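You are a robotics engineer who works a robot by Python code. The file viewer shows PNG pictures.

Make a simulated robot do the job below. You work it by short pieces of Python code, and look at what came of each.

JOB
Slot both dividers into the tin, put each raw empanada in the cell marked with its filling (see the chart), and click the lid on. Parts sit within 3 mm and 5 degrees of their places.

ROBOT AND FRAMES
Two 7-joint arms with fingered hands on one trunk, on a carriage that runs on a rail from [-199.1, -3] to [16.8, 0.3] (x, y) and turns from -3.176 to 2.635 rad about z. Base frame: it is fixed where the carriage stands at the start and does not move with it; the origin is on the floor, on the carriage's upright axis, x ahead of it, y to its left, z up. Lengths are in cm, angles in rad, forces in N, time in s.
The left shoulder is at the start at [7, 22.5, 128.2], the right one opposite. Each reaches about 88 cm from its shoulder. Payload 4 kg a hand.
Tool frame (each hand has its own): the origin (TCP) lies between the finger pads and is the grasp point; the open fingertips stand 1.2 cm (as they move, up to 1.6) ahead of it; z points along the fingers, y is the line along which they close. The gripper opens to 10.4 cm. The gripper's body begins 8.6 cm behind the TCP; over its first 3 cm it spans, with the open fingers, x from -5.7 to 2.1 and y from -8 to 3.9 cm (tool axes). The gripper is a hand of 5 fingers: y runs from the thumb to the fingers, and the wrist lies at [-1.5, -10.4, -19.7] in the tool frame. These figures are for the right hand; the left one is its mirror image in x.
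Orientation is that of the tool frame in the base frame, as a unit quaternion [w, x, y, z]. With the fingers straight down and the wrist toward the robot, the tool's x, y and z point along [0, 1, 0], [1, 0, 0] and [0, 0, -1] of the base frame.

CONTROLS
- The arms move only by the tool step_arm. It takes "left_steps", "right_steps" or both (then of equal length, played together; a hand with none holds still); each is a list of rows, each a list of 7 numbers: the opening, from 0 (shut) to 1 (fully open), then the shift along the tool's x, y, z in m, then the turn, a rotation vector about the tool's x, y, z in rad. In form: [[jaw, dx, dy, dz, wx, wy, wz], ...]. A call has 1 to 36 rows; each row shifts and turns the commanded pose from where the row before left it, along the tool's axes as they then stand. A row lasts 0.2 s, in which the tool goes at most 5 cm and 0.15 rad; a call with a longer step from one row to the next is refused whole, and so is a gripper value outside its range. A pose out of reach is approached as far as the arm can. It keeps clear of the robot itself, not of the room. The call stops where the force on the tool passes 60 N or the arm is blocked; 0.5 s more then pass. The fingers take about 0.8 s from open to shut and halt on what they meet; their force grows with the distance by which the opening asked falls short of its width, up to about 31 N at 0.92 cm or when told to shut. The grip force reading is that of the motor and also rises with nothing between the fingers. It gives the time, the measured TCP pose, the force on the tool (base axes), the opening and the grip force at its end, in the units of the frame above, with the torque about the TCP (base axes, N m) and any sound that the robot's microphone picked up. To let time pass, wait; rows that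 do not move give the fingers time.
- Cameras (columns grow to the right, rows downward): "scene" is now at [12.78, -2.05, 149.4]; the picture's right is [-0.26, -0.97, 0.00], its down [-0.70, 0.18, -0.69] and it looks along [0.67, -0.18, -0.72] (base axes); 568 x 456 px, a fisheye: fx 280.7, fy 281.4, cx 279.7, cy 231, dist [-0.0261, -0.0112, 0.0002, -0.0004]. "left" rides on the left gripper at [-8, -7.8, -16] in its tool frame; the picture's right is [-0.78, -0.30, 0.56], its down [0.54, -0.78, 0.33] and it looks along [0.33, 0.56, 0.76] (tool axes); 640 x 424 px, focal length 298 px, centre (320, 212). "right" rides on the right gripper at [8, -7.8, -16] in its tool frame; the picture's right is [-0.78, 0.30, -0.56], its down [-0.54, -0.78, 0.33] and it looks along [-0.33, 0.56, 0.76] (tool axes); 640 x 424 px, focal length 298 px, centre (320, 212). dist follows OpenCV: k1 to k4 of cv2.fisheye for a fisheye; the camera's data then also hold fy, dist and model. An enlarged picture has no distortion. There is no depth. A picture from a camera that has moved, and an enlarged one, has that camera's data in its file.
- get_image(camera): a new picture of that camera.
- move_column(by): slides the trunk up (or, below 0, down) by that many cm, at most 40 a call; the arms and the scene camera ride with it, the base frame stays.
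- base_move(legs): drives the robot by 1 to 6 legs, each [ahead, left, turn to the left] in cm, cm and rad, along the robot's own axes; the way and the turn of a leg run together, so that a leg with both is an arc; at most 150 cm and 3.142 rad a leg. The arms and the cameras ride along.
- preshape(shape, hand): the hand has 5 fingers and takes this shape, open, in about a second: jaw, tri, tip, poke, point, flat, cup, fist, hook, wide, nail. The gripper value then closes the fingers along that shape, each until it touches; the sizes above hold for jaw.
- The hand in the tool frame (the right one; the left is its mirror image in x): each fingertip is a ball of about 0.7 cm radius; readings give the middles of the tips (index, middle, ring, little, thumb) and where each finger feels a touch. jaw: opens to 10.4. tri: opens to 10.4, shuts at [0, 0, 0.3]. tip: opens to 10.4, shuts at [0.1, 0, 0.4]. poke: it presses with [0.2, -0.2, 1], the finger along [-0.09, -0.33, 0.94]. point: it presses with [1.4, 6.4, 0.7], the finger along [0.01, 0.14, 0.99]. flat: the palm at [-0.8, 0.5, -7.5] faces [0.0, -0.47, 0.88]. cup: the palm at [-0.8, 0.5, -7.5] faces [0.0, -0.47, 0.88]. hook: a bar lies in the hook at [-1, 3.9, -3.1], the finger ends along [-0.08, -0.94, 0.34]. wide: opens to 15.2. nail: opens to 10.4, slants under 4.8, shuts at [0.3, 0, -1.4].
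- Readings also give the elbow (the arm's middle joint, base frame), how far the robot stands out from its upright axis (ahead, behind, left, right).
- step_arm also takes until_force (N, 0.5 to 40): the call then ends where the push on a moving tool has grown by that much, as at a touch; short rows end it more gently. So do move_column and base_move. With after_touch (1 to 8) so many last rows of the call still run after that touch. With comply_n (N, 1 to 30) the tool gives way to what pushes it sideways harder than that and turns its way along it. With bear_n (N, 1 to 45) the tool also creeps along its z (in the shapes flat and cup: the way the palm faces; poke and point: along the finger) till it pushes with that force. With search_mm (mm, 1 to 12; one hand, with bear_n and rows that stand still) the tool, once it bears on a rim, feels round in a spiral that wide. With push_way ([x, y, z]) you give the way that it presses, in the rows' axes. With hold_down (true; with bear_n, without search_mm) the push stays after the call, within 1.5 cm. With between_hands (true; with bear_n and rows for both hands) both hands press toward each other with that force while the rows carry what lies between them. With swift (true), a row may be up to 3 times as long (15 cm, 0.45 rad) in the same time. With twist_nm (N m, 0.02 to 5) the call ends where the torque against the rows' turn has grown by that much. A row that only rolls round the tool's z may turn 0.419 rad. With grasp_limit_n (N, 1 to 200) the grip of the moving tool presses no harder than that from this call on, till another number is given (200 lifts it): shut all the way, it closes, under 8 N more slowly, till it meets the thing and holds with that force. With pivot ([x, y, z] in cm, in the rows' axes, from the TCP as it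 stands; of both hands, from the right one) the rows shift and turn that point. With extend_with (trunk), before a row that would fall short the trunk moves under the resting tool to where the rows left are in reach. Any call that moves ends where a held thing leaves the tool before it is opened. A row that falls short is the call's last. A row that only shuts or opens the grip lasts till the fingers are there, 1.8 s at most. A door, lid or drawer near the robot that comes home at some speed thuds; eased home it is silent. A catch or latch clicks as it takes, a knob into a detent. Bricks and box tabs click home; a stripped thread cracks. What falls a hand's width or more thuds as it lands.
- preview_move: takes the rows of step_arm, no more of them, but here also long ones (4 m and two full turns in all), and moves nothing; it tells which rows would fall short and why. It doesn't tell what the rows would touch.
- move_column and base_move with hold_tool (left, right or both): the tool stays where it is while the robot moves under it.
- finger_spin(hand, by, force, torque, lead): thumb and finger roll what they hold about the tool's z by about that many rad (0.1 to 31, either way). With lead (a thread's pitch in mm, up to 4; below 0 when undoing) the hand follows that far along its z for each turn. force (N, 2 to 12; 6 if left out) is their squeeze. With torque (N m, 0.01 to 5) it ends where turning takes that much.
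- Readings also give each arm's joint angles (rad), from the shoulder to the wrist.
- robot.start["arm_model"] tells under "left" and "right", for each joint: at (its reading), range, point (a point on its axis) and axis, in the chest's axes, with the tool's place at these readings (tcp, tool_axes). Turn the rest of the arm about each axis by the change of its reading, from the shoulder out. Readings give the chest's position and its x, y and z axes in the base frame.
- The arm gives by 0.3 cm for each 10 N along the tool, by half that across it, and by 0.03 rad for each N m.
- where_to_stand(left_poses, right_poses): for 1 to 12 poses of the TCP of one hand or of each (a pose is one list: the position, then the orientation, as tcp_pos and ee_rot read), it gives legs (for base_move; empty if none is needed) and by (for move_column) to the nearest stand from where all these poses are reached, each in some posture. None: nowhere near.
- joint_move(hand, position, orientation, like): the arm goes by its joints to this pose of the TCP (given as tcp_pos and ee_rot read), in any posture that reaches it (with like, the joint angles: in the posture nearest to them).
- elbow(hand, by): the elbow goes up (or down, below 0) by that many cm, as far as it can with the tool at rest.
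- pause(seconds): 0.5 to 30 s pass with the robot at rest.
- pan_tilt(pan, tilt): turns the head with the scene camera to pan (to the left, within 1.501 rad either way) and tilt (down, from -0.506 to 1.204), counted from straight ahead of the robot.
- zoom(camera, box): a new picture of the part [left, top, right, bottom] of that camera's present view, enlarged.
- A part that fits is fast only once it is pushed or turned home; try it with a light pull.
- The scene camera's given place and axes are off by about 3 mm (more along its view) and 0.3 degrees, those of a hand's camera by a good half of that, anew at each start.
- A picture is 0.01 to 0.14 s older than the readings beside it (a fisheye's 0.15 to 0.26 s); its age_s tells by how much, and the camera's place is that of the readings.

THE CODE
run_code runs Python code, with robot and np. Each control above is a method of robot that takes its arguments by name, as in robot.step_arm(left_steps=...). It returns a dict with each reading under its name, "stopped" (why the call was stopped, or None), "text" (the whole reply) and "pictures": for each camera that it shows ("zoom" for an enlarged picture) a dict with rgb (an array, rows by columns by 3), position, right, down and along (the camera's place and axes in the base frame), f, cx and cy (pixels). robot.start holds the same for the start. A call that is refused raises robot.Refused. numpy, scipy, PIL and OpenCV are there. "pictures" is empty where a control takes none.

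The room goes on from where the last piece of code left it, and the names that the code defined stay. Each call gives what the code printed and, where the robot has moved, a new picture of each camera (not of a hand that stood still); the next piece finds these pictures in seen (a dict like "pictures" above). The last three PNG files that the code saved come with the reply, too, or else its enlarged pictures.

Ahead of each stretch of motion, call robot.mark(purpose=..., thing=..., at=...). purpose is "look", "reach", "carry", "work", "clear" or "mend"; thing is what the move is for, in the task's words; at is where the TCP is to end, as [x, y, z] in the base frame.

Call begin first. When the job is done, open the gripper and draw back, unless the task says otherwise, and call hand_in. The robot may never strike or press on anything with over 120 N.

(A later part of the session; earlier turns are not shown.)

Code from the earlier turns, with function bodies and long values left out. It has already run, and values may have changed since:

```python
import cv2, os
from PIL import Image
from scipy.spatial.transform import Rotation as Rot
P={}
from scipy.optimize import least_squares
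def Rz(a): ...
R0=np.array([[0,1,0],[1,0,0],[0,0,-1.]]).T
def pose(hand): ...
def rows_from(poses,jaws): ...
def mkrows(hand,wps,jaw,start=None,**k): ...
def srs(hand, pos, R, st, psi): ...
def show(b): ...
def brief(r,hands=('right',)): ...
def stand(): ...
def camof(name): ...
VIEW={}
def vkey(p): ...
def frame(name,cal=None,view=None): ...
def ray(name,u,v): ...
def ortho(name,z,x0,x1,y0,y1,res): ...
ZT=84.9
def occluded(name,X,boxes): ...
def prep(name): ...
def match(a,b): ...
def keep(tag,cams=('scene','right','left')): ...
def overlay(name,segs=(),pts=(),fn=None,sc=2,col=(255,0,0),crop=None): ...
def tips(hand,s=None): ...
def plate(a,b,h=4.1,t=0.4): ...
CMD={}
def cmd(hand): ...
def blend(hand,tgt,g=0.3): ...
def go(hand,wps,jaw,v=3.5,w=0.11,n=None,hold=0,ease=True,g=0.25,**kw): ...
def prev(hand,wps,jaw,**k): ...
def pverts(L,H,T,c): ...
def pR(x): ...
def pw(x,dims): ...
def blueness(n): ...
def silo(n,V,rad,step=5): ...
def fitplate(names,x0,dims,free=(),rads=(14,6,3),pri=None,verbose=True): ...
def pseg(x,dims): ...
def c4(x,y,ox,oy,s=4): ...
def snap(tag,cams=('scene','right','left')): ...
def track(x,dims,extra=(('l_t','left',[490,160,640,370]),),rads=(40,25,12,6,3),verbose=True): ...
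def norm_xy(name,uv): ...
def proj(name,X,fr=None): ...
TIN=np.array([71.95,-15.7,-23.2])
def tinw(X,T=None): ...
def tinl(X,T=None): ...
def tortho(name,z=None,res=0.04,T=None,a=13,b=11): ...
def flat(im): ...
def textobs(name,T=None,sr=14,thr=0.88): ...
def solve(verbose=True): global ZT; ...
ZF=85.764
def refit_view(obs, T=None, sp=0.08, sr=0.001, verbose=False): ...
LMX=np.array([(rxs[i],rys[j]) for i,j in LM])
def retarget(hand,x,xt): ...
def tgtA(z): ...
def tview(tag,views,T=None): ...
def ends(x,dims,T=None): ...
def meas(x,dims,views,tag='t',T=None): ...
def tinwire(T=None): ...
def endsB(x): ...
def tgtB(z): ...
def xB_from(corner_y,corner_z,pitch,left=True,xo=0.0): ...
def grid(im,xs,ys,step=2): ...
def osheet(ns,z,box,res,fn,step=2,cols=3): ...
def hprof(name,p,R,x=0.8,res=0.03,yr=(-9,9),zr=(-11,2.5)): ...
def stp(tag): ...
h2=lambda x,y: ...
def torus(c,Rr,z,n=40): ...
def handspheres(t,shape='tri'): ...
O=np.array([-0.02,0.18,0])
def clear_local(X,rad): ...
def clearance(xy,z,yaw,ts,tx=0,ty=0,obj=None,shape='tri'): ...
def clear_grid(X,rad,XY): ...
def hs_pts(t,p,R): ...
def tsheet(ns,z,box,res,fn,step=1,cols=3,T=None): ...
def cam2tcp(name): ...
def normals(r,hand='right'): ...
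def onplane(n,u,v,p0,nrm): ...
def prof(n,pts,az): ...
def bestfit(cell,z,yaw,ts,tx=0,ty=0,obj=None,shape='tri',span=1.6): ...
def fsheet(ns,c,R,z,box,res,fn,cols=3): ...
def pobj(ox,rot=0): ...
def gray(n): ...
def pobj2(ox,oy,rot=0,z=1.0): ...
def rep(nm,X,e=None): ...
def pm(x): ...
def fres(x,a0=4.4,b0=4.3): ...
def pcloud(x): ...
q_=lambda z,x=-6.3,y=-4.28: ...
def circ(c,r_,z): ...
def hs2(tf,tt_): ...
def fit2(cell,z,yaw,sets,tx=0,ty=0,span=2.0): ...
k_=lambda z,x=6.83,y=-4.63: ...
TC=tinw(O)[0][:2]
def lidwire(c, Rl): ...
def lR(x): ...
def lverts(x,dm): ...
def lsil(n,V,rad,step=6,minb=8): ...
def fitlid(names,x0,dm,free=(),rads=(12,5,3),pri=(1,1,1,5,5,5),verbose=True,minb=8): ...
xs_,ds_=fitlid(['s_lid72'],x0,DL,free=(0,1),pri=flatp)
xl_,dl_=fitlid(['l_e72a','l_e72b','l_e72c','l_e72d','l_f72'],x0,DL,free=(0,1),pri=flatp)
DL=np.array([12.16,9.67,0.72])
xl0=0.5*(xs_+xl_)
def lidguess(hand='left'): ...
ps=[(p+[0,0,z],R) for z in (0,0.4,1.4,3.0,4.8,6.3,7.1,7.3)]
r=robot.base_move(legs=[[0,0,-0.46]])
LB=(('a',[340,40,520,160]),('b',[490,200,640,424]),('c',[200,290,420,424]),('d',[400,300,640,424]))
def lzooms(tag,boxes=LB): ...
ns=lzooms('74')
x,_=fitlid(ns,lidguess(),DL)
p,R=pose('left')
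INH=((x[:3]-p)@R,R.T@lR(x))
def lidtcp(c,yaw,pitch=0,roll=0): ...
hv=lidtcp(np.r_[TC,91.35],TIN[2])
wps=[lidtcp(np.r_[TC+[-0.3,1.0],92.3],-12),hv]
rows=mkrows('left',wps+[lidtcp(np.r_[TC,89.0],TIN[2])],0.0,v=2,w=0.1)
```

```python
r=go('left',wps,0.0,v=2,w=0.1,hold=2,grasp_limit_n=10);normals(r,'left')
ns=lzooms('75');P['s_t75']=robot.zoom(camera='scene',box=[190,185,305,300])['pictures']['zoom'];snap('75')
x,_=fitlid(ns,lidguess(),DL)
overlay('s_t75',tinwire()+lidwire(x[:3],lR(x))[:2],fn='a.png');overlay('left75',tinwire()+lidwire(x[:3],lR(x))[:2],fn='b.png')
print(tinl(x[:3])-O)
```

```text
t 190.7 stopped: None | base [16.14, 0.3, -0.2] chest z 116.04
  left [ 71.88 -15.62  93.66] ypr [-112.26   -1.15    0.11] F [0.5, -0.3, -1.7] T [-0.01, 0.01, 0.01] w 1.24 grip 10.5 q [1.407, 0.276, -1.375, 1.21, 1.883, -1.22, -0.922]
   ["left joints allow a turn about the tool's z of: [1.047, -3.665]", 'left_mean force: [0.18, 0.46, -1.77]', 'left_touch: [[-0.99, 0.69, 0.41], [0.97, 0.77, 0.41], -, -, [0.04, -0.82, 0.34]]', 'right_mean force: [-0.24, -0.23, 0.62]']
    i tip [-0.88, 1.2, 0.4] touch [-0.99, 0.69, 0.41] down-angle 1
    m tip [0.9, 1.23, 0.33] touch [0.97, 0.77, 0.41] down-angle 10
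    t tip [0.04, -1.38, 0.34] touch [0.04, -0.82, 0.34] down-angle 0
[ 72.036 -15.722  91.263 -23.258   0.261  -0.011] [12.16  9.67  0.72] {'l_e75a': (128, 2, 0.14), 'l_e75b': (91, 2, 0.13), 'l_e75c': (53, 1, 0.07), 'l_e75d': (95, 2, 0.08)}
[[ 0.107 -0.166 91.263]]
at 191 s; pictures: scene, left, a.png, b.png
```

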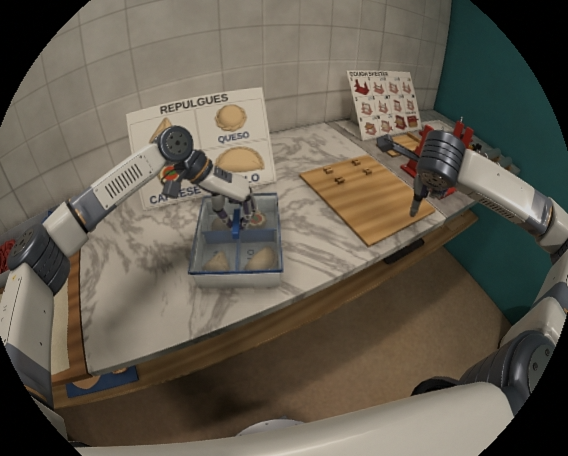

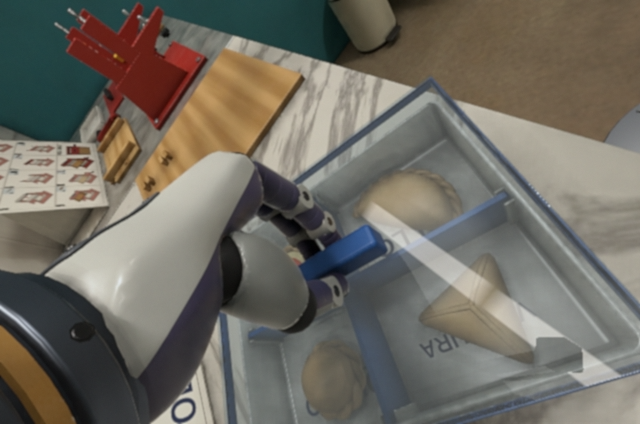

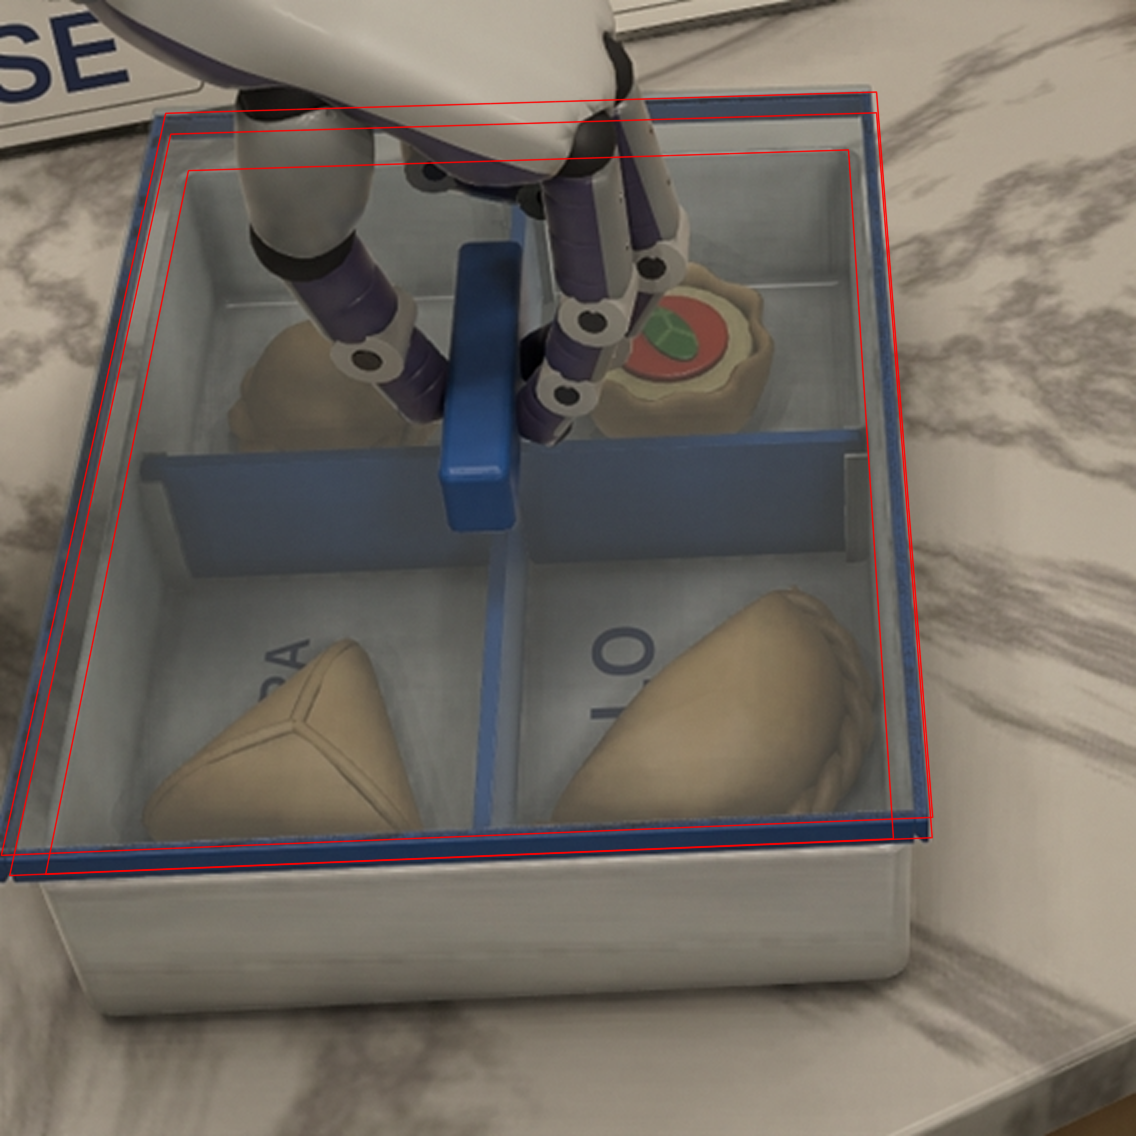

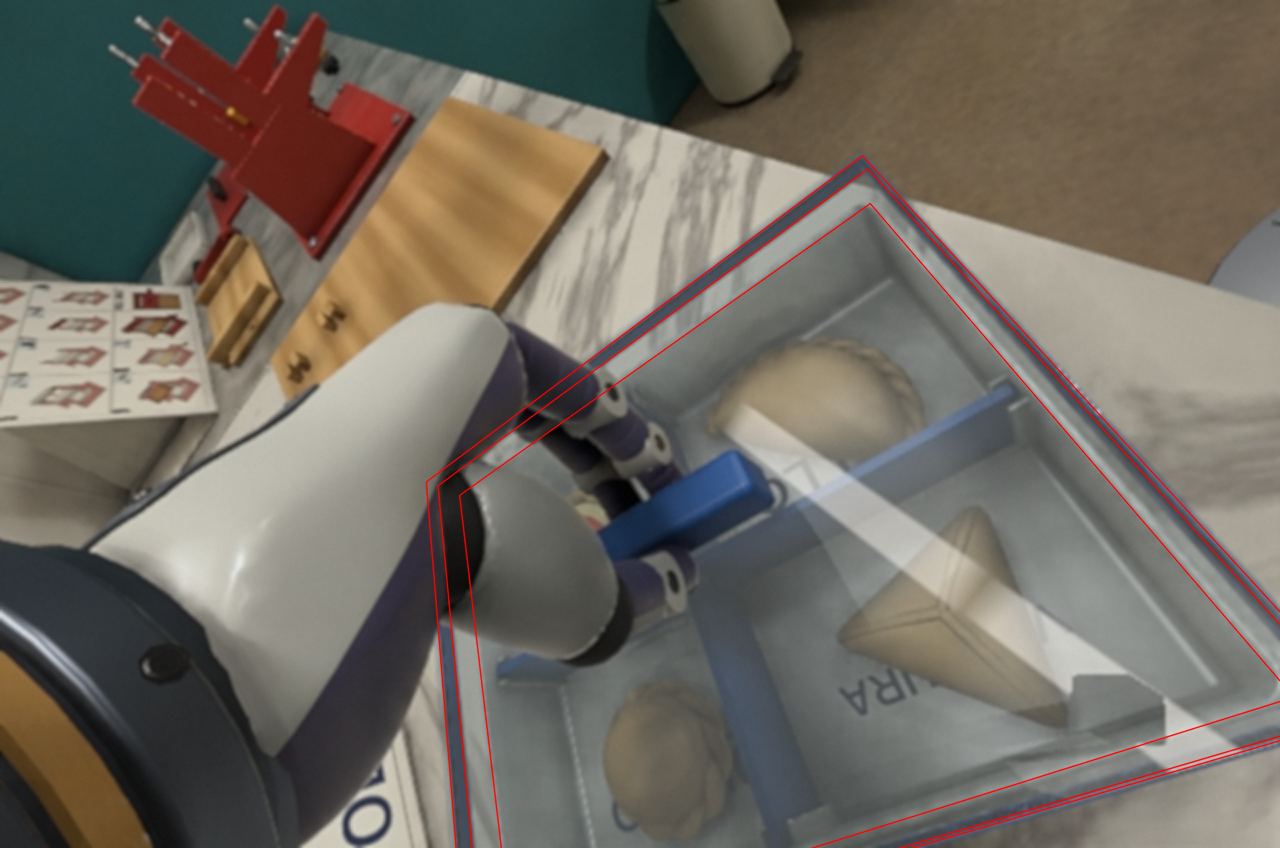

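```python
BOX=(54,92,-40,6);RES=0.05
def tinmask(name,xs,ys,extra=()):
    # counter points hidden by the tin (and lid) in that view
    o,_=frame(name);X=np.stack(np.broadcast_arrays(xs[:,None],ys[None,:],ZT),-1).reshape(-1,3);m=np.zeros(len(X),bool)
    for z in (ZT,87,89,90.6,92.3):
        Y=tinl(X+(o-X)*((z-ZT)/(o[2]-ZT)))-O;m|=(np.abs(Y[:,0])<12.8)&(np.abs(Y[:,1])<10.3)
    return m.reshape(len(xs),len(ys))
REFM=None
for n in ('s_q172','s_q272','s_q372','s_q472'):
    im,ok,mx,my=ortho(n,ZT,*BOX,RES);ok&=~tinmask(n,mx,my);ok&=(mx[:,None]>55.6)
    g=flat(im)
    if REFM is None: REFM=np.zeros_like(g);OKM=np.zeros_like(ok);RGB=im*0
    new=ok&~OKM;REFM[new]=g[new];RGB[new]=im[new];OKM|=ok
def hp_(g): return g-cv2.GaussianBlur(g,(0,0),14)
def marbleobs(name,sr=12,hw=28,thr=0.9):
    im,ok,_,_=ortho(name,ZT,*BOX,RES);ok&=~tinmask(name,mx,my);g=flat(im);out=[]
    for i in range(hw+sr,len(mx)-hw-sr-1,30):
        for j in range(hw+sr,len(my)-hw-sr-1,30):
            if not OKM[i-hw:i+hw+1,j-hw:j+hw+1].all() or not ok[i-hw-4:i+hw+5,j-hw-4:j+hw+5].all(): continue
            t=REFM[i-hw:i+hw+1,j-hw:j+hw+1]
            gx,gy=np.gradient(t);ev=np.linalg.eigvalsh(np.cov(gx.ravel(),gy.ravel()))
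            if ev[0]<1.2e-5: continue
            r=cv2.matchTemplate(g[i-hw-sr:i+hw+1+sr,j-hw-sr:j+hw+1+sr],t,cv2.TM_CCOEFF_NORMED);m=np.unravel_index(r.argmax(),r.shape)
            if r[m]<thr or min(m)<1 or max(m)>2*sr-1: continue
            di=.5*(r[m[0]-1,m[1]]-r[m[0]+1,m[1]])/(r[m[0]-1,m[1]]-2*r[m]+r[m[0]+1,m[1]]);dj=.5*(r[m[0],m[1]-1]-r[m[0],m[1]+1])/(r[m[0],m[1]-1]-2*r[m]+r[m[0],m[1]+1])
            out.append((np.array([mx[i],my[j],ZT]),proj(name,[mx[i]-(m[0]+di-sr)*RES,my[j]-(m[1]+dj-sr)*RES,ZT])[0]))
    return out
def refit2(names,sp=0.12,sr=0.002,text=True):
    key=vkey(P[names[0]]);VIEW.pop(key,None);obs={}
    for n in names:
        o=marbleobs(n);k=len(o)
        if text: o+=[(tinw(np.r_[LMX[a],ZF])[0],uv) for a,uv in textobs(n,thr=0.85).items()]
        if o: obs[n]=(np.array([a for a,b in o]),np.array([b for a,b in o]),k)
    def f(v):
        res=[v/np.array([sp]*3+[sr]*3)]
        for n,(X,U,k) in obs.items():
            fr=frame(n,view=v);d=np.linalg.norm(X-fr[0],axis=1)[:,None];res.append(((proj(n,X,fr)-U)*d/P[n]['f']/0.02).ravel())
        return np.concatenate(res)
    s=least_squares(f,np.zeros(6),loss='soft_l1');VIEW[key]=s.x
    print(names[0],{n:(o[2],len(o[0])-o[2]) for n,o in obs.items()},s.x[:3].round(3),np.degrees(s.x[3:]).round(3),'rms cm',(0.02*np.sqrt(np.mean(s.fun[6:]**2))).round(3) if obs else None)
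SB=(('1',[160,175,240,255]),('2',[240,175,320,255]),('3',[160,245,240,325]),('4',[240,245,320,325]))
def szooms(tag):
    for k,b in SB: P['s_e'+tag+k]=robot.zoom(camera='scene',box=b)['pictures']['zoom']
    return ['s_e'+tag+k for k,b in SB]
sn=szooms('75');refit2(sn)
ln=ns+lzooms('75',(('e',[250,20,480,170]),('f',[460,70,640,260])));refit2(ln)
xs_,_=fitlid(sn,x,DL);xl_,_=fitlid(ns,x,DL);xb,_=fitlid(sn+ns,x,DL)
for q in (xs_,xl_,xb): print((tinl(q[:3])-O).round(3),(q[3:]-[TIN[2],0,0]).round(2))
Image.fromarray(RGB).save('a.png')
Image.fromarray(np.concatenate([np.concatenate([P[sn[0]]['rgb'],P[sn[1]]['rgb']],1),np.concatenate([P[sn[2]]['rgb'],P[sn[3]]['rgb']],1)],0)).save('b.png')
```

```text
s_e751 {'s_e751': (23, 0), 's_e752': (30, 1), 's_e753': (12, 1), 's_e754': (3, 1)} [-0.064  0.067  0.03 ] [0.075 0.042 0.001] rms cm 0.02
l_e75a {'l_e75b': (0, 1), 'l_e75d': (0, 1)} [ 0.031  0.068 -0.041] [-0.027  0.015  0.003] rms cm 0.003
[ 72.073 -15.516  91.266 -23.103  -0.03    0.002] [12.16  9.67  0.72] {'s_e751': (54, 2, 0.15), 's_e752': (98, 2, 0.14), 's_e753': (84, 2, 0.09), 's_e754': (75, 2, 0.21)}
[ 72.071 -15.633  91.248 -23.25    0.264   0.018] [12.16  9.67  0.72] {'l_e75a': (128, 2, 0.14), 'l_e75b': (91, 2, 0.13), 'l_e75c': (53, 1, 0.07), 'l_e75d': (95, 2, 0.08)}
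[ 72.067 -15.606  91.228 -23.151   0.008  -0.331] [12.16  9.67  0.72] {'s_e751': (22, 2, 2.81), 's_e752': (97, 2, 2.61), 's_e753': (57, 2, 0.23), 's_e754': (76, 2, 0.98), 'l_e75a': (129, 2, 0.2), 'l_e75b': (90, 2, 0.14), 'l_e75c': (52, 1, 0.38), 'l_e75d': (94, 2, 0.32)}
[[ 0.06   0.037 91.266]] [ 0.1  -0.03  0.  ]
[[ 0.105 -0.071 91.248]] [-0.05  0.26  0.02]
[[ 0.091 -0.048 91.228]] [ 0.05  0.01 -0.33]
at 191 s; pictures: a.png, b.png
```

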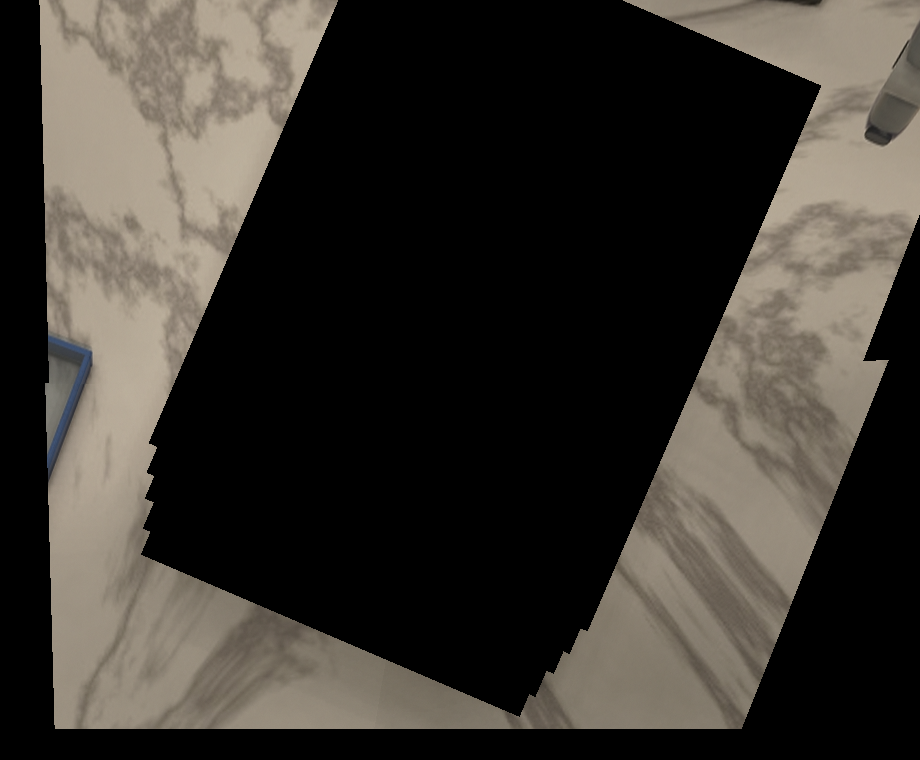

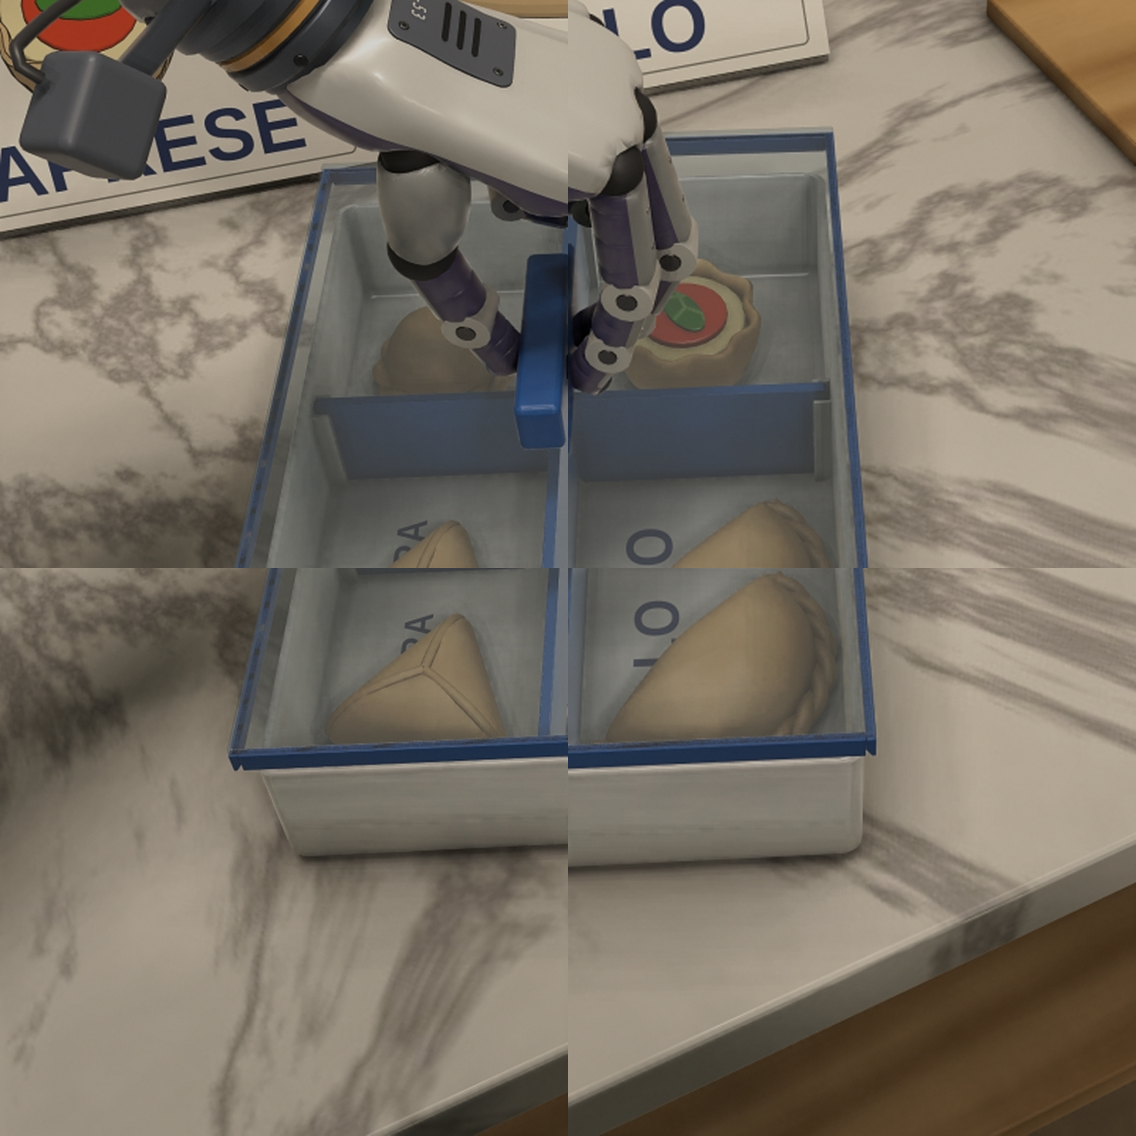

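```python
robot.mark(purpose='carry',thing='lid onto the tin',at=[71.9,-15.6,92.1])
p,R=pose('left');d=-0.07*(tinw([1,0,0])[0]-tinw([0,0,0])[0])
ps=[(p,R)]+[(p+d+[0,0,-z],R) for z in (0.25,0.5,0.75,1.0,1.25,1.5,1.75,2.0)]
r=robot.step_arm(left_steps=rows_from(ps,[0.0]*8),until_force=5,grasp_limit_n=10);brief(r,('left',));normals(r,'left');CMD['left']=None
def lidmeas(tag,x0=None):
    sn=szooms(tag);refit2(sn);ns=lzooms(tag);refit2(ns)
    x0=lidguess() if x0 is None else x0
    xs_,_=fitlid(sn,x0,DL);out=[xs_]
    try: out.append(fitlid(ns,x0,DL)[0])
    except Exception as e: print('left fit failed',e)
    for q in out: print('   lid in tin',(tinl(q[:3])-O).round(3),(q[3:]-[TIN[2],0,0]).round(2))
    Image.fromarray(np.concatenate([np.concatenate([P[sn[0]]['rgb'],P[sn[1]]['rgb']],1),np.concatenate([P[sn[2]]['rgb'],P[sn[3]]['rgb']],1)],0)).save('b.png')
    return out
out=lidmeas('76')
```

```text
t 192.5 stopped: stopped in row 7 (left hand): the force on the tool changed by as much as was asked; the commanded pose now lies on the row's line, as far along as the tool got | base [16.14, 0.3, -0.2] chest z 116.03
  left [ 71.79 -15.51  92.83] ypr [-112.15   -1.12    0.22] F [0.2, 0.2, -0.6] T [-0.02, -0.01, 0.01] w 1.32 grip 10.4 q [1.389, 0.278, -1.375, 1.213, 1.871, -1.211, -0.925]
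   ["left joints allow a turn about the tool's z of: [1.047, -3.665]", "stopped in row 7 (left hand): the force on the tool changed by as much as was asked; the commanded pose now lies on the row's line, as far along as the tool got", 'left_touch: [[-0.87, 0.7, 0.46], [0.82, 0.75, 0.3], -, -, [-0.08, -0.83, 0.31]]']
    i tip [-0.88, 1.2, 0.4] touch [-0.87, 0.7, 0.46] down-angle 7
    m tip [0.88, 1.25, 0.27] touch [0.82, 0.75, 0.3] down-angle 3
    t tip [-0.02, -1.43, 0.33] touch [-0.08, -0.83, 0.31] down-angle -2
s_e761 {'s_e761': (23, 0), 's_e762': (30, 1), 's_e763': (12, 1), 's_e764': (3, 1)} [-0.061  0.026  0.017] [0.048 0.06  0.005] rms cm 0.02
l_e76a {'l_e76b': (0, 1), 'l_e76d': (0, 1)} [ 0.087  0.097 -0.068] [-0.035  0.031 -0.002] rms cm 0.002
[ 72.018 -15.451  90.478 -21.303  -0.189   0.032] [12.16  9.67  0.72] {'s_e761': (70, 2, 0.14), 's_e762': (95, 2, 0.14), 's_e763': (86, 2, 0.11), 's_e764': (79, 2, 0.21)}
[ 71.951 -15.487  90.532 -21.248  -0.047  -0.013] [12.16  9.67  0.72] {'l_e76a': (127, 2, 0.17), 'l_e76b': (93, 2, 0.11), 'l_e76c': (52, 1, 0.07), 'l_e76d': (94, 2, 0.06)}
   lid in tin [[-0.016  0.076 90.478]] [ 1.9  -0.19  0.03]
   lid in tin [[-0.063  0.016 90.532]] [ 1.95 -0.05 -0.01]
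at 193 s; pictures: scene, left, b.png
```

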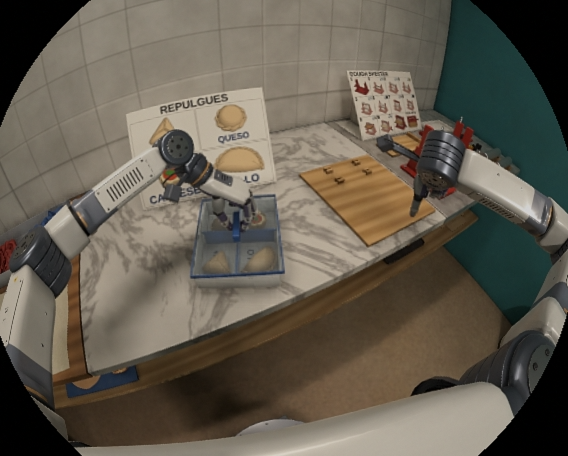

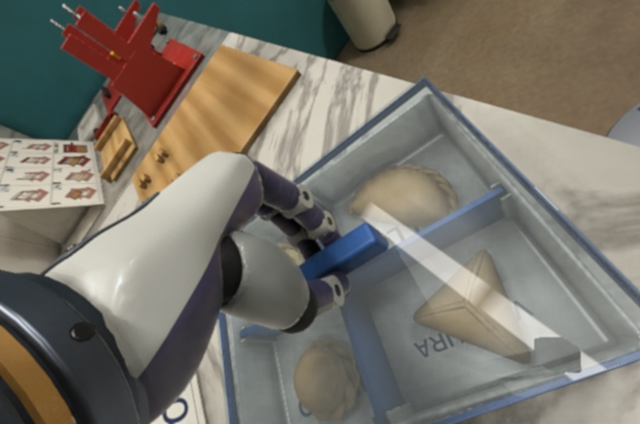

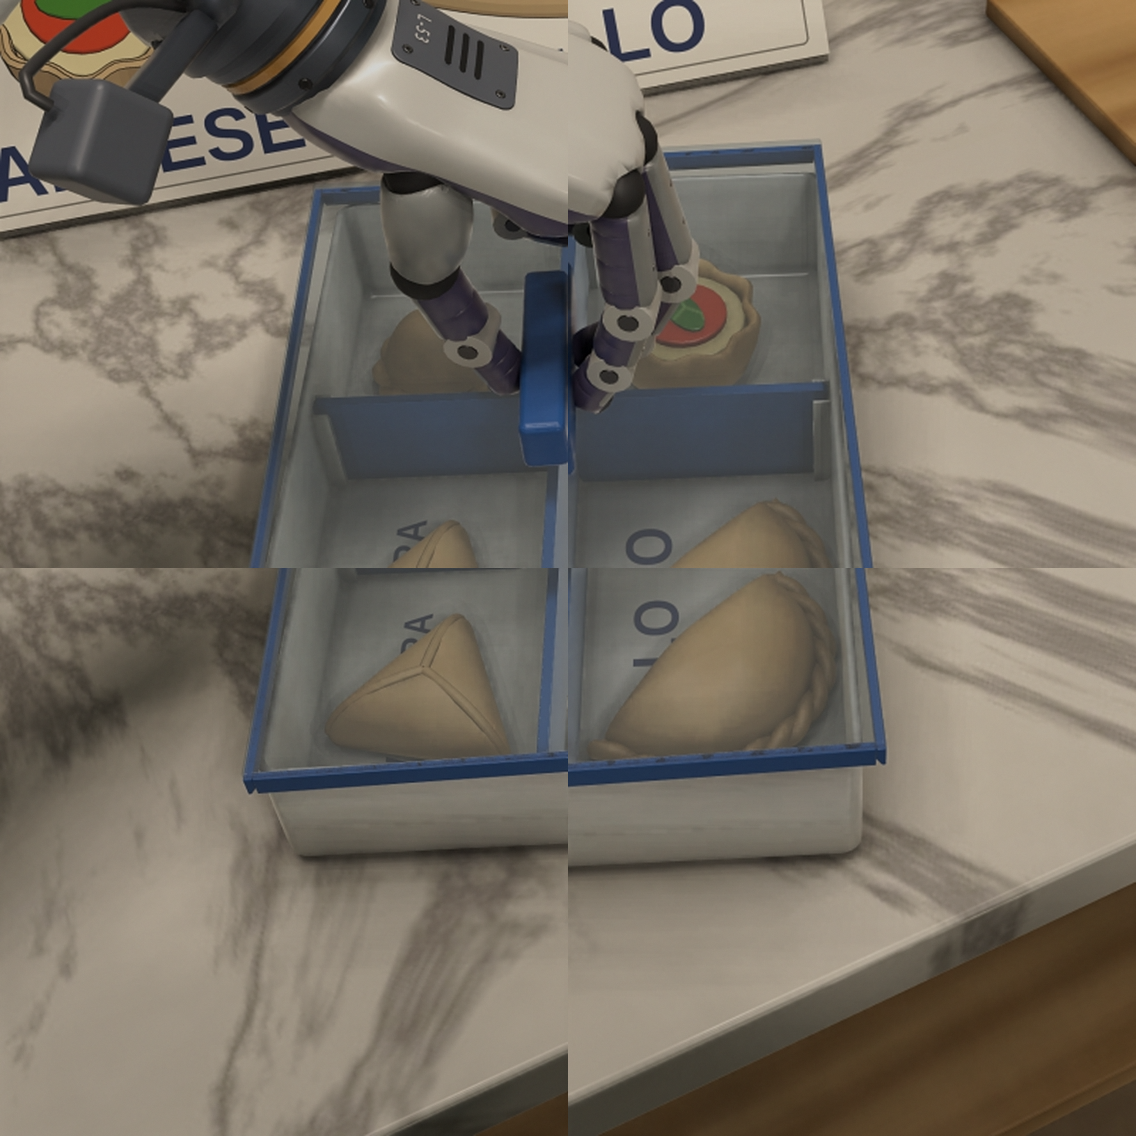

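```python
robot.mark(purpose='work',thing='lid: square it on the rim',at=[71.9,-15.6,92.1])
p,R=pose('left');c=out[0][:3]
def turned(p,R,c,deg,d): M=Rz(np.radians(deg));return c+M@(p-c)+np.array(d,float),M@R
dd=tinw([0.04,-0.04,0])[0]-tinw([0,0,0])[0]
ps=[(p,R),turned(p,R,c,-0.2,[0,0,0.15]),turned(p,R,c,-1.0,dd/2+[0,0,0.17]),turned(p,R,c,-1.9,dd+[0,0,0.17])];ps+=[ps[-1]]*2
r=robot.step_arm(left_steps=rows_from(ps,[0.0]*5));brief(r,('left',));normals(r,'left')
out=lidmeas('77')
```

```text
t 193.6 stopped: None | base [16.14, 0.3, -0.2] chest z 116.04
  left [ 71.81 -15.51  92.87] ypr [-114.01   -1.06   -0.01] F [0.1, -0.2, -2.1] T [-0.02, 0.02, 0.0] w 1.31 grip 9.9 q [1.389, 0.267, -1.368, 1.192, 1.881, -1.236, -0.962]
   ["left joints allow a turn about the tool's z of: [1.047, -3.665]", 'left_mean force: [0.62, -0.49, -1.29]', 'left_touch: [[-0.83, 0.76, 0.39], [0.79, 0.67, 0.33], -, -, [-0.14, -0.91, 0.27]]', 'right_mean force: [-0.11, -0.03, 0.07]']
    i tip [-0.88, 1.2, 0.4] touch [-0.83, 0.76, 0.39] down-angle -1
    m tip [0.88, 1.25, 0.27] touch [0.79, 0.67, 0.33] down-angle 6
    t tip [-0.02, -1.43, 0.33] touch [-0.14, -0.91, 0.27] down-angle -6
s_e771 {'s_e771': (23, 0), 's_e772': (30, 1), 's_e773': (12, 1), 's_e774': (3, 1)} [-0.084  0.08   0.034] [0.087 0.067 0.006] rms cm 0.019
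l_e77a {'l_e77b': (0, 1), 'l_e77d': (0, 1)} [ 0.142  0.028 -0.049] [-0.016  0.037 -0.01 ] rms cm 0.001
[ 72.039 -15.473  90.496 -23.353  -0.712  -0.322] [12.16  9.67  0.72] {'s_e771': (70, 2, 0.15), 's_e772': (96, 2, 0.12), 's_e773': (87, 2, 0.09), 's_e774': (79, 2, 0.2)}
[ 71.998 -15.516  90.471 -23.131  -0.57   -0.408] [12.16  9.67  0.72] {'l_e77a': (127, 2, 0.11), 'l_e77b': (95, 2, 0.11), 'l_e77c': (51, 1, 0.05), 'l_e77d': (96, 2, 0.08)}
   lid in tin [[ 0.012  0.064 90.496]] [-0.15 -0.71 -0.32]
   lid in tin [[-0.008  0.008 90.471]] [ 0.07 -0.57 -0.41]
at 194 s; pictures: scene, b.png
```

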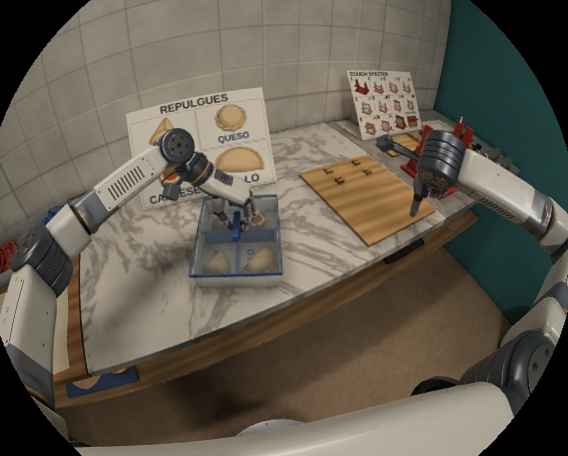

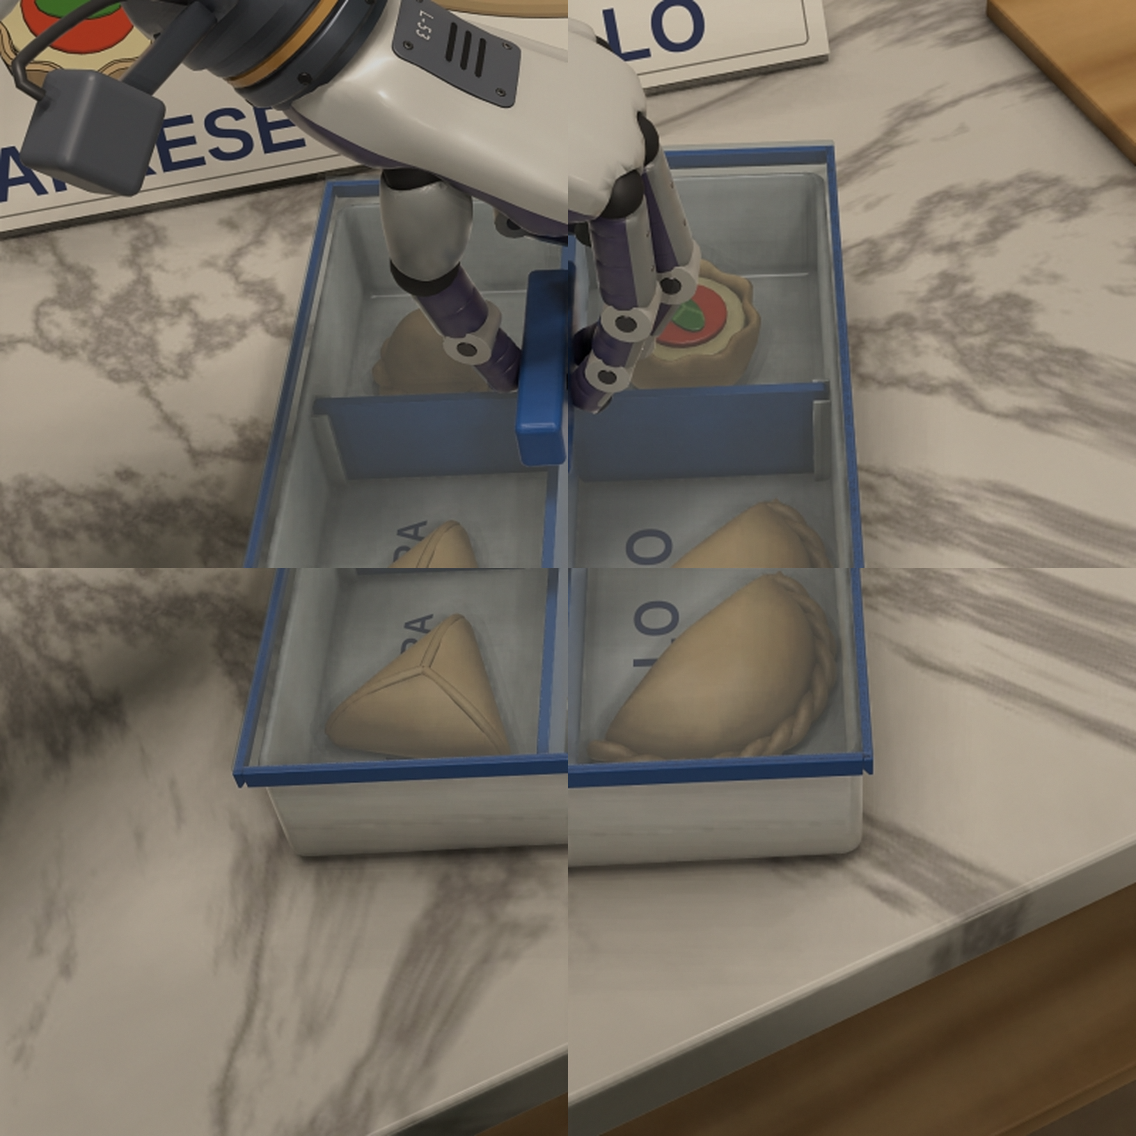

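```python
robot.mark(purpose='work',thing='lid: press it home',at=[71.8,-15.5,92.1])
p,R=pose('left')
ps=[(p,R)]+[(p+[0,0,-z],R) for z in (0.15,0.3,0.45,0.6,0.8,1.0,1.2)]
r=robot.step_arm(left_steps=rows_from(ps,[0.0]*7),until_force=6);brief(r,('left',));normals(r,'left')
out=lidmeas('78')
```

```text
t 195.8 stopped: stopped in row 7 (left hand): the force on the tool changed by as much as was asked; the commanded pose now lies on the row's line, as far along as the tool got | base [16.14, 0.3, -0.2] chest z 116.04
  left [ 71.81 -15.56  92.13] ypr [-113.79   -1.15    0.12] F [0.6, 0.5, 0.7] T [0.03, -0.01, 0.02] w 1.31 grip 9.4 q [1.377, 0.264, -1.368, 1.187, 1.873, -1.229, -0.967]
   ["left joints allow a turn about the tool's z of: [1.047, -3.665]", "stopped in row 7 (left hand): the force on the tool changed by as much as was asked; the commanded pose now lies on the row's line, as far along as the tool got", 'left_touch: [[-0.94, 0.76, 0.31], [0.73, 0.71, 0.32], -, -, [0.02, -0.93, 0.3]]']
    i tip [-0.88, 1.2, 0.4] touch [-0.94, 0.76, 0.31] down-angle -11
    m tip [0.88, 1.25, 0.27] touch [0.73, 0.71, 0.32] down-angle 5
    t tip [-0.1, -1.39, 0.28] touch [0.02, -0.93, 0.3] down-angle 2
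s_e781 {'s_e781': (22, 0), 's_e782': (30, 1), 's_e783': (12, 1), 's_e784': (3, 1)} [-0.086  0.066  0.059] [ 0.075  0.067 -0.001] rms cm 0.019
l_e78a {'l_e78b': (0, 1), 'l_e78d': (0, 1)} [ 0.156  0.083 -0.077] [-0.032  0.04  -0.006] rms cm 0.002
[ 72.05  -15.545  89.795 -23.153  -0.214   0.031] [12.16  9.67  0.72] {'s_e781': (63, 2, 0.13), 's_e782': (92, 2, 0.15), 's_e783': (87, 2, 0.1), 's_e784': (81, 2, 0.22)}
[ 72.009 -15.617  89.727 -23.098   0.026   0.005] [12.16  9.67  0.72] {'l_e78a': (127, 2, 0.07), 'l_e78b': (93, 2, 0.11), 'l_e78c': (51, 1, 0.11), 'l_e78d': (95, 2, 0.08)}
   lid in tin [[ 0.051  0.002 89.795]] [ 0.05 -0.21  0.03]
   lid in tin [[ 0.042 -0.081 89.727]] [0.1  0.03 0.01]
at 196 s; pictures: scene, left, b.png
```

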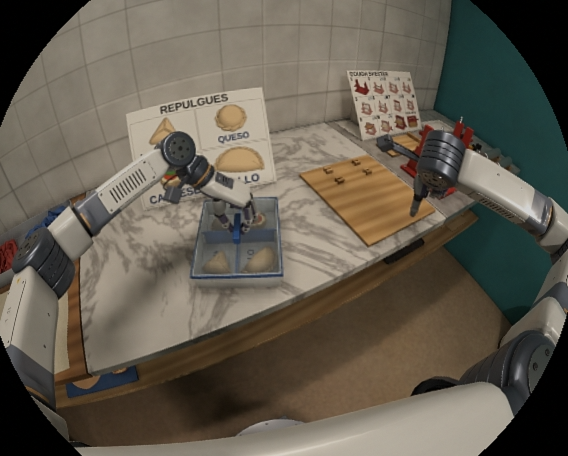

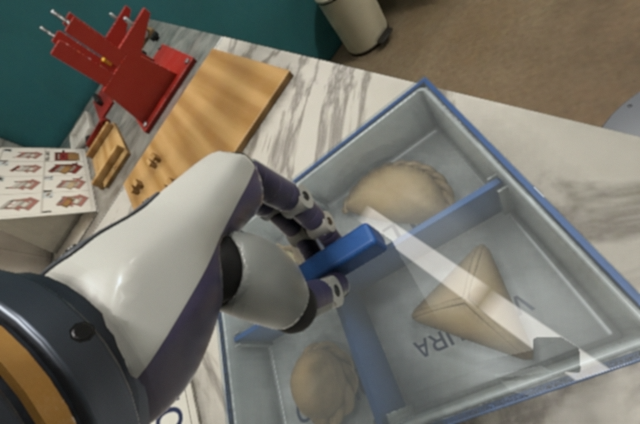

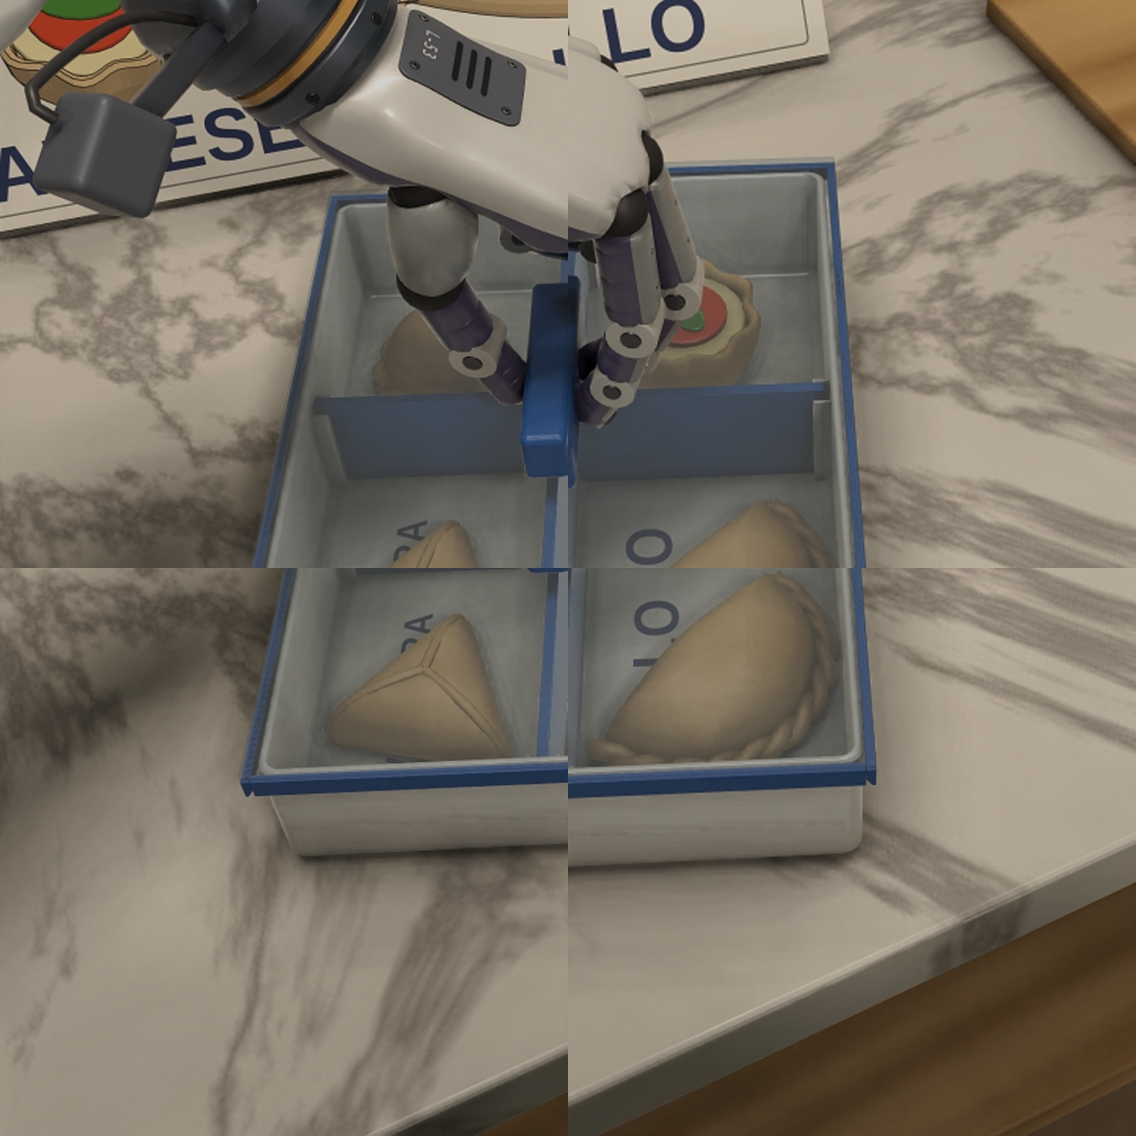

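```python
print([l for l in r['text'].split('\n') if 'sound' in l.lower() or 'click' in l.lower() or 'hear' in l.lower()])
r=robot.step_arm(left_steps=[[0.0,0,0,0,0,0,0]]*6,bear_n=20,grasp_limit_n=20);brief(r,('left',));normals(r,'left')
print(r['text'][:400])
```

```text
[]
t 197.2 stopped: None | base [16.14, 0.3, -0.2] chest z 116.04
  left [ 71.79 -15.61  91.96] ypr [-113.8    -1.28    0.62] F [-1.2, 2.7, 18.2] T [0.14, 0.02, 0.01] w 1.13 grip 20.1 q [1.37, 0.262, -1.365, 1.182, 1.868, -1.225, -0.974]
   ["left joints allow a turn about the tool's z of: [1.047, -3.665]", 'left_mean force: [0.52, 1.91, 13.35]', 'left_touch: [[-0.96, 0.72, 0.44], [0.93, 0.73, 0.32], -, -, [-0.17, -0.98, 0.38]]', 'right_mean force: [-0.16, 0.03, -0.02]']
    i tip [-0.89, 1.19, 0.38] touch [-0.96, 0.72, 0.44] down-angle 7
    m tip [0.83, 1.07, 0.29] touch [0.93, 0.73, 0.32] down-angle 5
    t tip [0.04, -1.46, 0.2] touch [-0.17, -0.98, 0.38] down-angle 19
time_s: 197.2
left_tcp_pos: [71.79, -15.61, 91.96]
left_ee_rot: [0.012, 0.978, -0.206, 0.003]
left_force: [-1.2, 2.7, 18.2]
left_mean force: [0.52, 1.91, 13.35]
left_ft_torque: [0.14, 0.02, 0.01]
left_gripper_width: 1.13
left_finger_force: 20.1
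left_shape: tri
left_fingertips: [[-0.89, 1.19, 0.38], [0.83, 1.07, 0.29], [2.5, -0.36, -6.62], [3.65, -0.62, -7.05], [0.04, -1.46, 0.2]]
left_touch: [[-0.
at 197 s; pictures: scene
```

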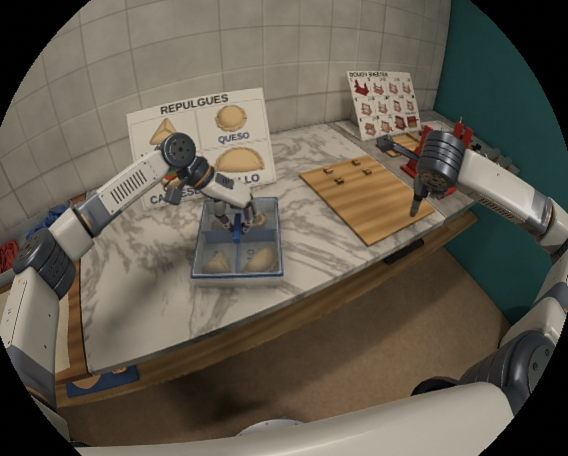

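```python
print(r['text'][400:]); print([k for k in r.keys()])
out=lidmeas('79',out[0])
```

```text
96, 0.72, 0.44], [0.93, 0.73, 0.32], -, -, [-0.17, -0.98, 0.38]]
left_joint angles: [1.37, 0.262, -1.365, 1.182, 1.868, -1.225, -0.974]
left_elbow: [61.07, 21.06, 109.33]
right_tcp_pos: [54.41, -52.32, 100.17]
right_ee_rot: [0.066, 0.97, 0.235, 0.016]
right_force: [-0.1, 0.4, 0.6]
right_mean force: [-0.16, 0.03, -0.02]
right_ft_torque: [0.0, 0.0, 0.01]
right_gripper_width: 5.74
right_finger_force: 0.0
right_shape: tri
right_fingertips: [[0.81, 3.55, 0.39], [-0.87, 3.59, 0.33], [-2.5, -0.71, -5.64], [-3.59, -0.8, -6.23], [-0.02, -3.77, 0.31]]
right_joint angles: [1.588, 1.412, -1.518, 2.187, 0.831, -1.682, 1.602]
right_elbow: [18.98, -56.97, 116.35]
left joints allow a turn about the tool's z of: [1.047, -3.665]
trunk travel left (down, up): [-65.5, 28.5]
robot x, y, heading: [16.14, 0.3, -0.2]
stands out: [66.8, 234.7, 36.9, 63.1]
chest position: [16.11, 0.32, 116.04]
chest axes: [[0.9801, -0.1986, 0.0023], [0.1986, 0.9801, -0.0006], [-0.0021, 0.001, 1.0]]
head pan, tilt: [-0.258, 0.806]
['stopped', 'text', 'time_s', 'left_tcp_pos', 'left_ee_rot', 'left_force', 'left_mean force', 'left_ft_torque', 'left_gripper_width', 'left_finger_force', 'left_shape', 'left_fingertips', 'left_touch', 'left_joint angles', 'left_elbow', 'right_tcp_pos', 'right_ee_rot', 'right_force', 'right_mean force', 'right_ft_torque', 'right_gripper_width', 'right_finger_force', 'right_shape', 'right_fingertips', 'right_joint angles', 'right_elbow', "left joints allow a turn about the tool's z of", 'trunk travel left (down, up)', 'robot x, y, heading', 'stands out', 'chest position', 'chest axes', 'head pan, tilt', 'pictures']
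s_e791 {'s_e791': (24, 0), 's_e792': (30, 1), 's_e793': (12, 1), 's_e794': (3, 1)} [-0.049  0.062  0.031] [0.072 0.031 0.003] rms cm 0.019
l_e79a {'l_e79b': (0, 1), 'l_e79d': (0, 1)} [ 0.212 -0.014 -0.031] [ 0.     0.038 -0.017] rms cm 0.001
[ 72.046 -15.569  89.781 -23.097  -0.205   0.055] [12.16  9.67  0.72] {'s_e791': (65, 2, 0.11), 's_e792': (93, 2, 0.12), 's_e793': (86, 2, 0.11), 's_e794': (80, 2, 0.18)}
[ 71.996 -15.619  89.737 -23.081   0.043   0.023] [12.16  9.67  0.72] {'l_e79a': (127, 2, 0.1), 'l_e79b': (93, 2, 0.1), 'l_e79c': (52, 1, 0.06), 'l_e79d': (94, 2, 0.06)}
   lid in tin [[ 0.056 -0.022 89.781]] [ 0.1  -0.2   0.06]
   lid in tin [[ 0.03  -0.087 89.737]] [0.12 0.04 0.02]
at 197 s; pictures: b.png
```

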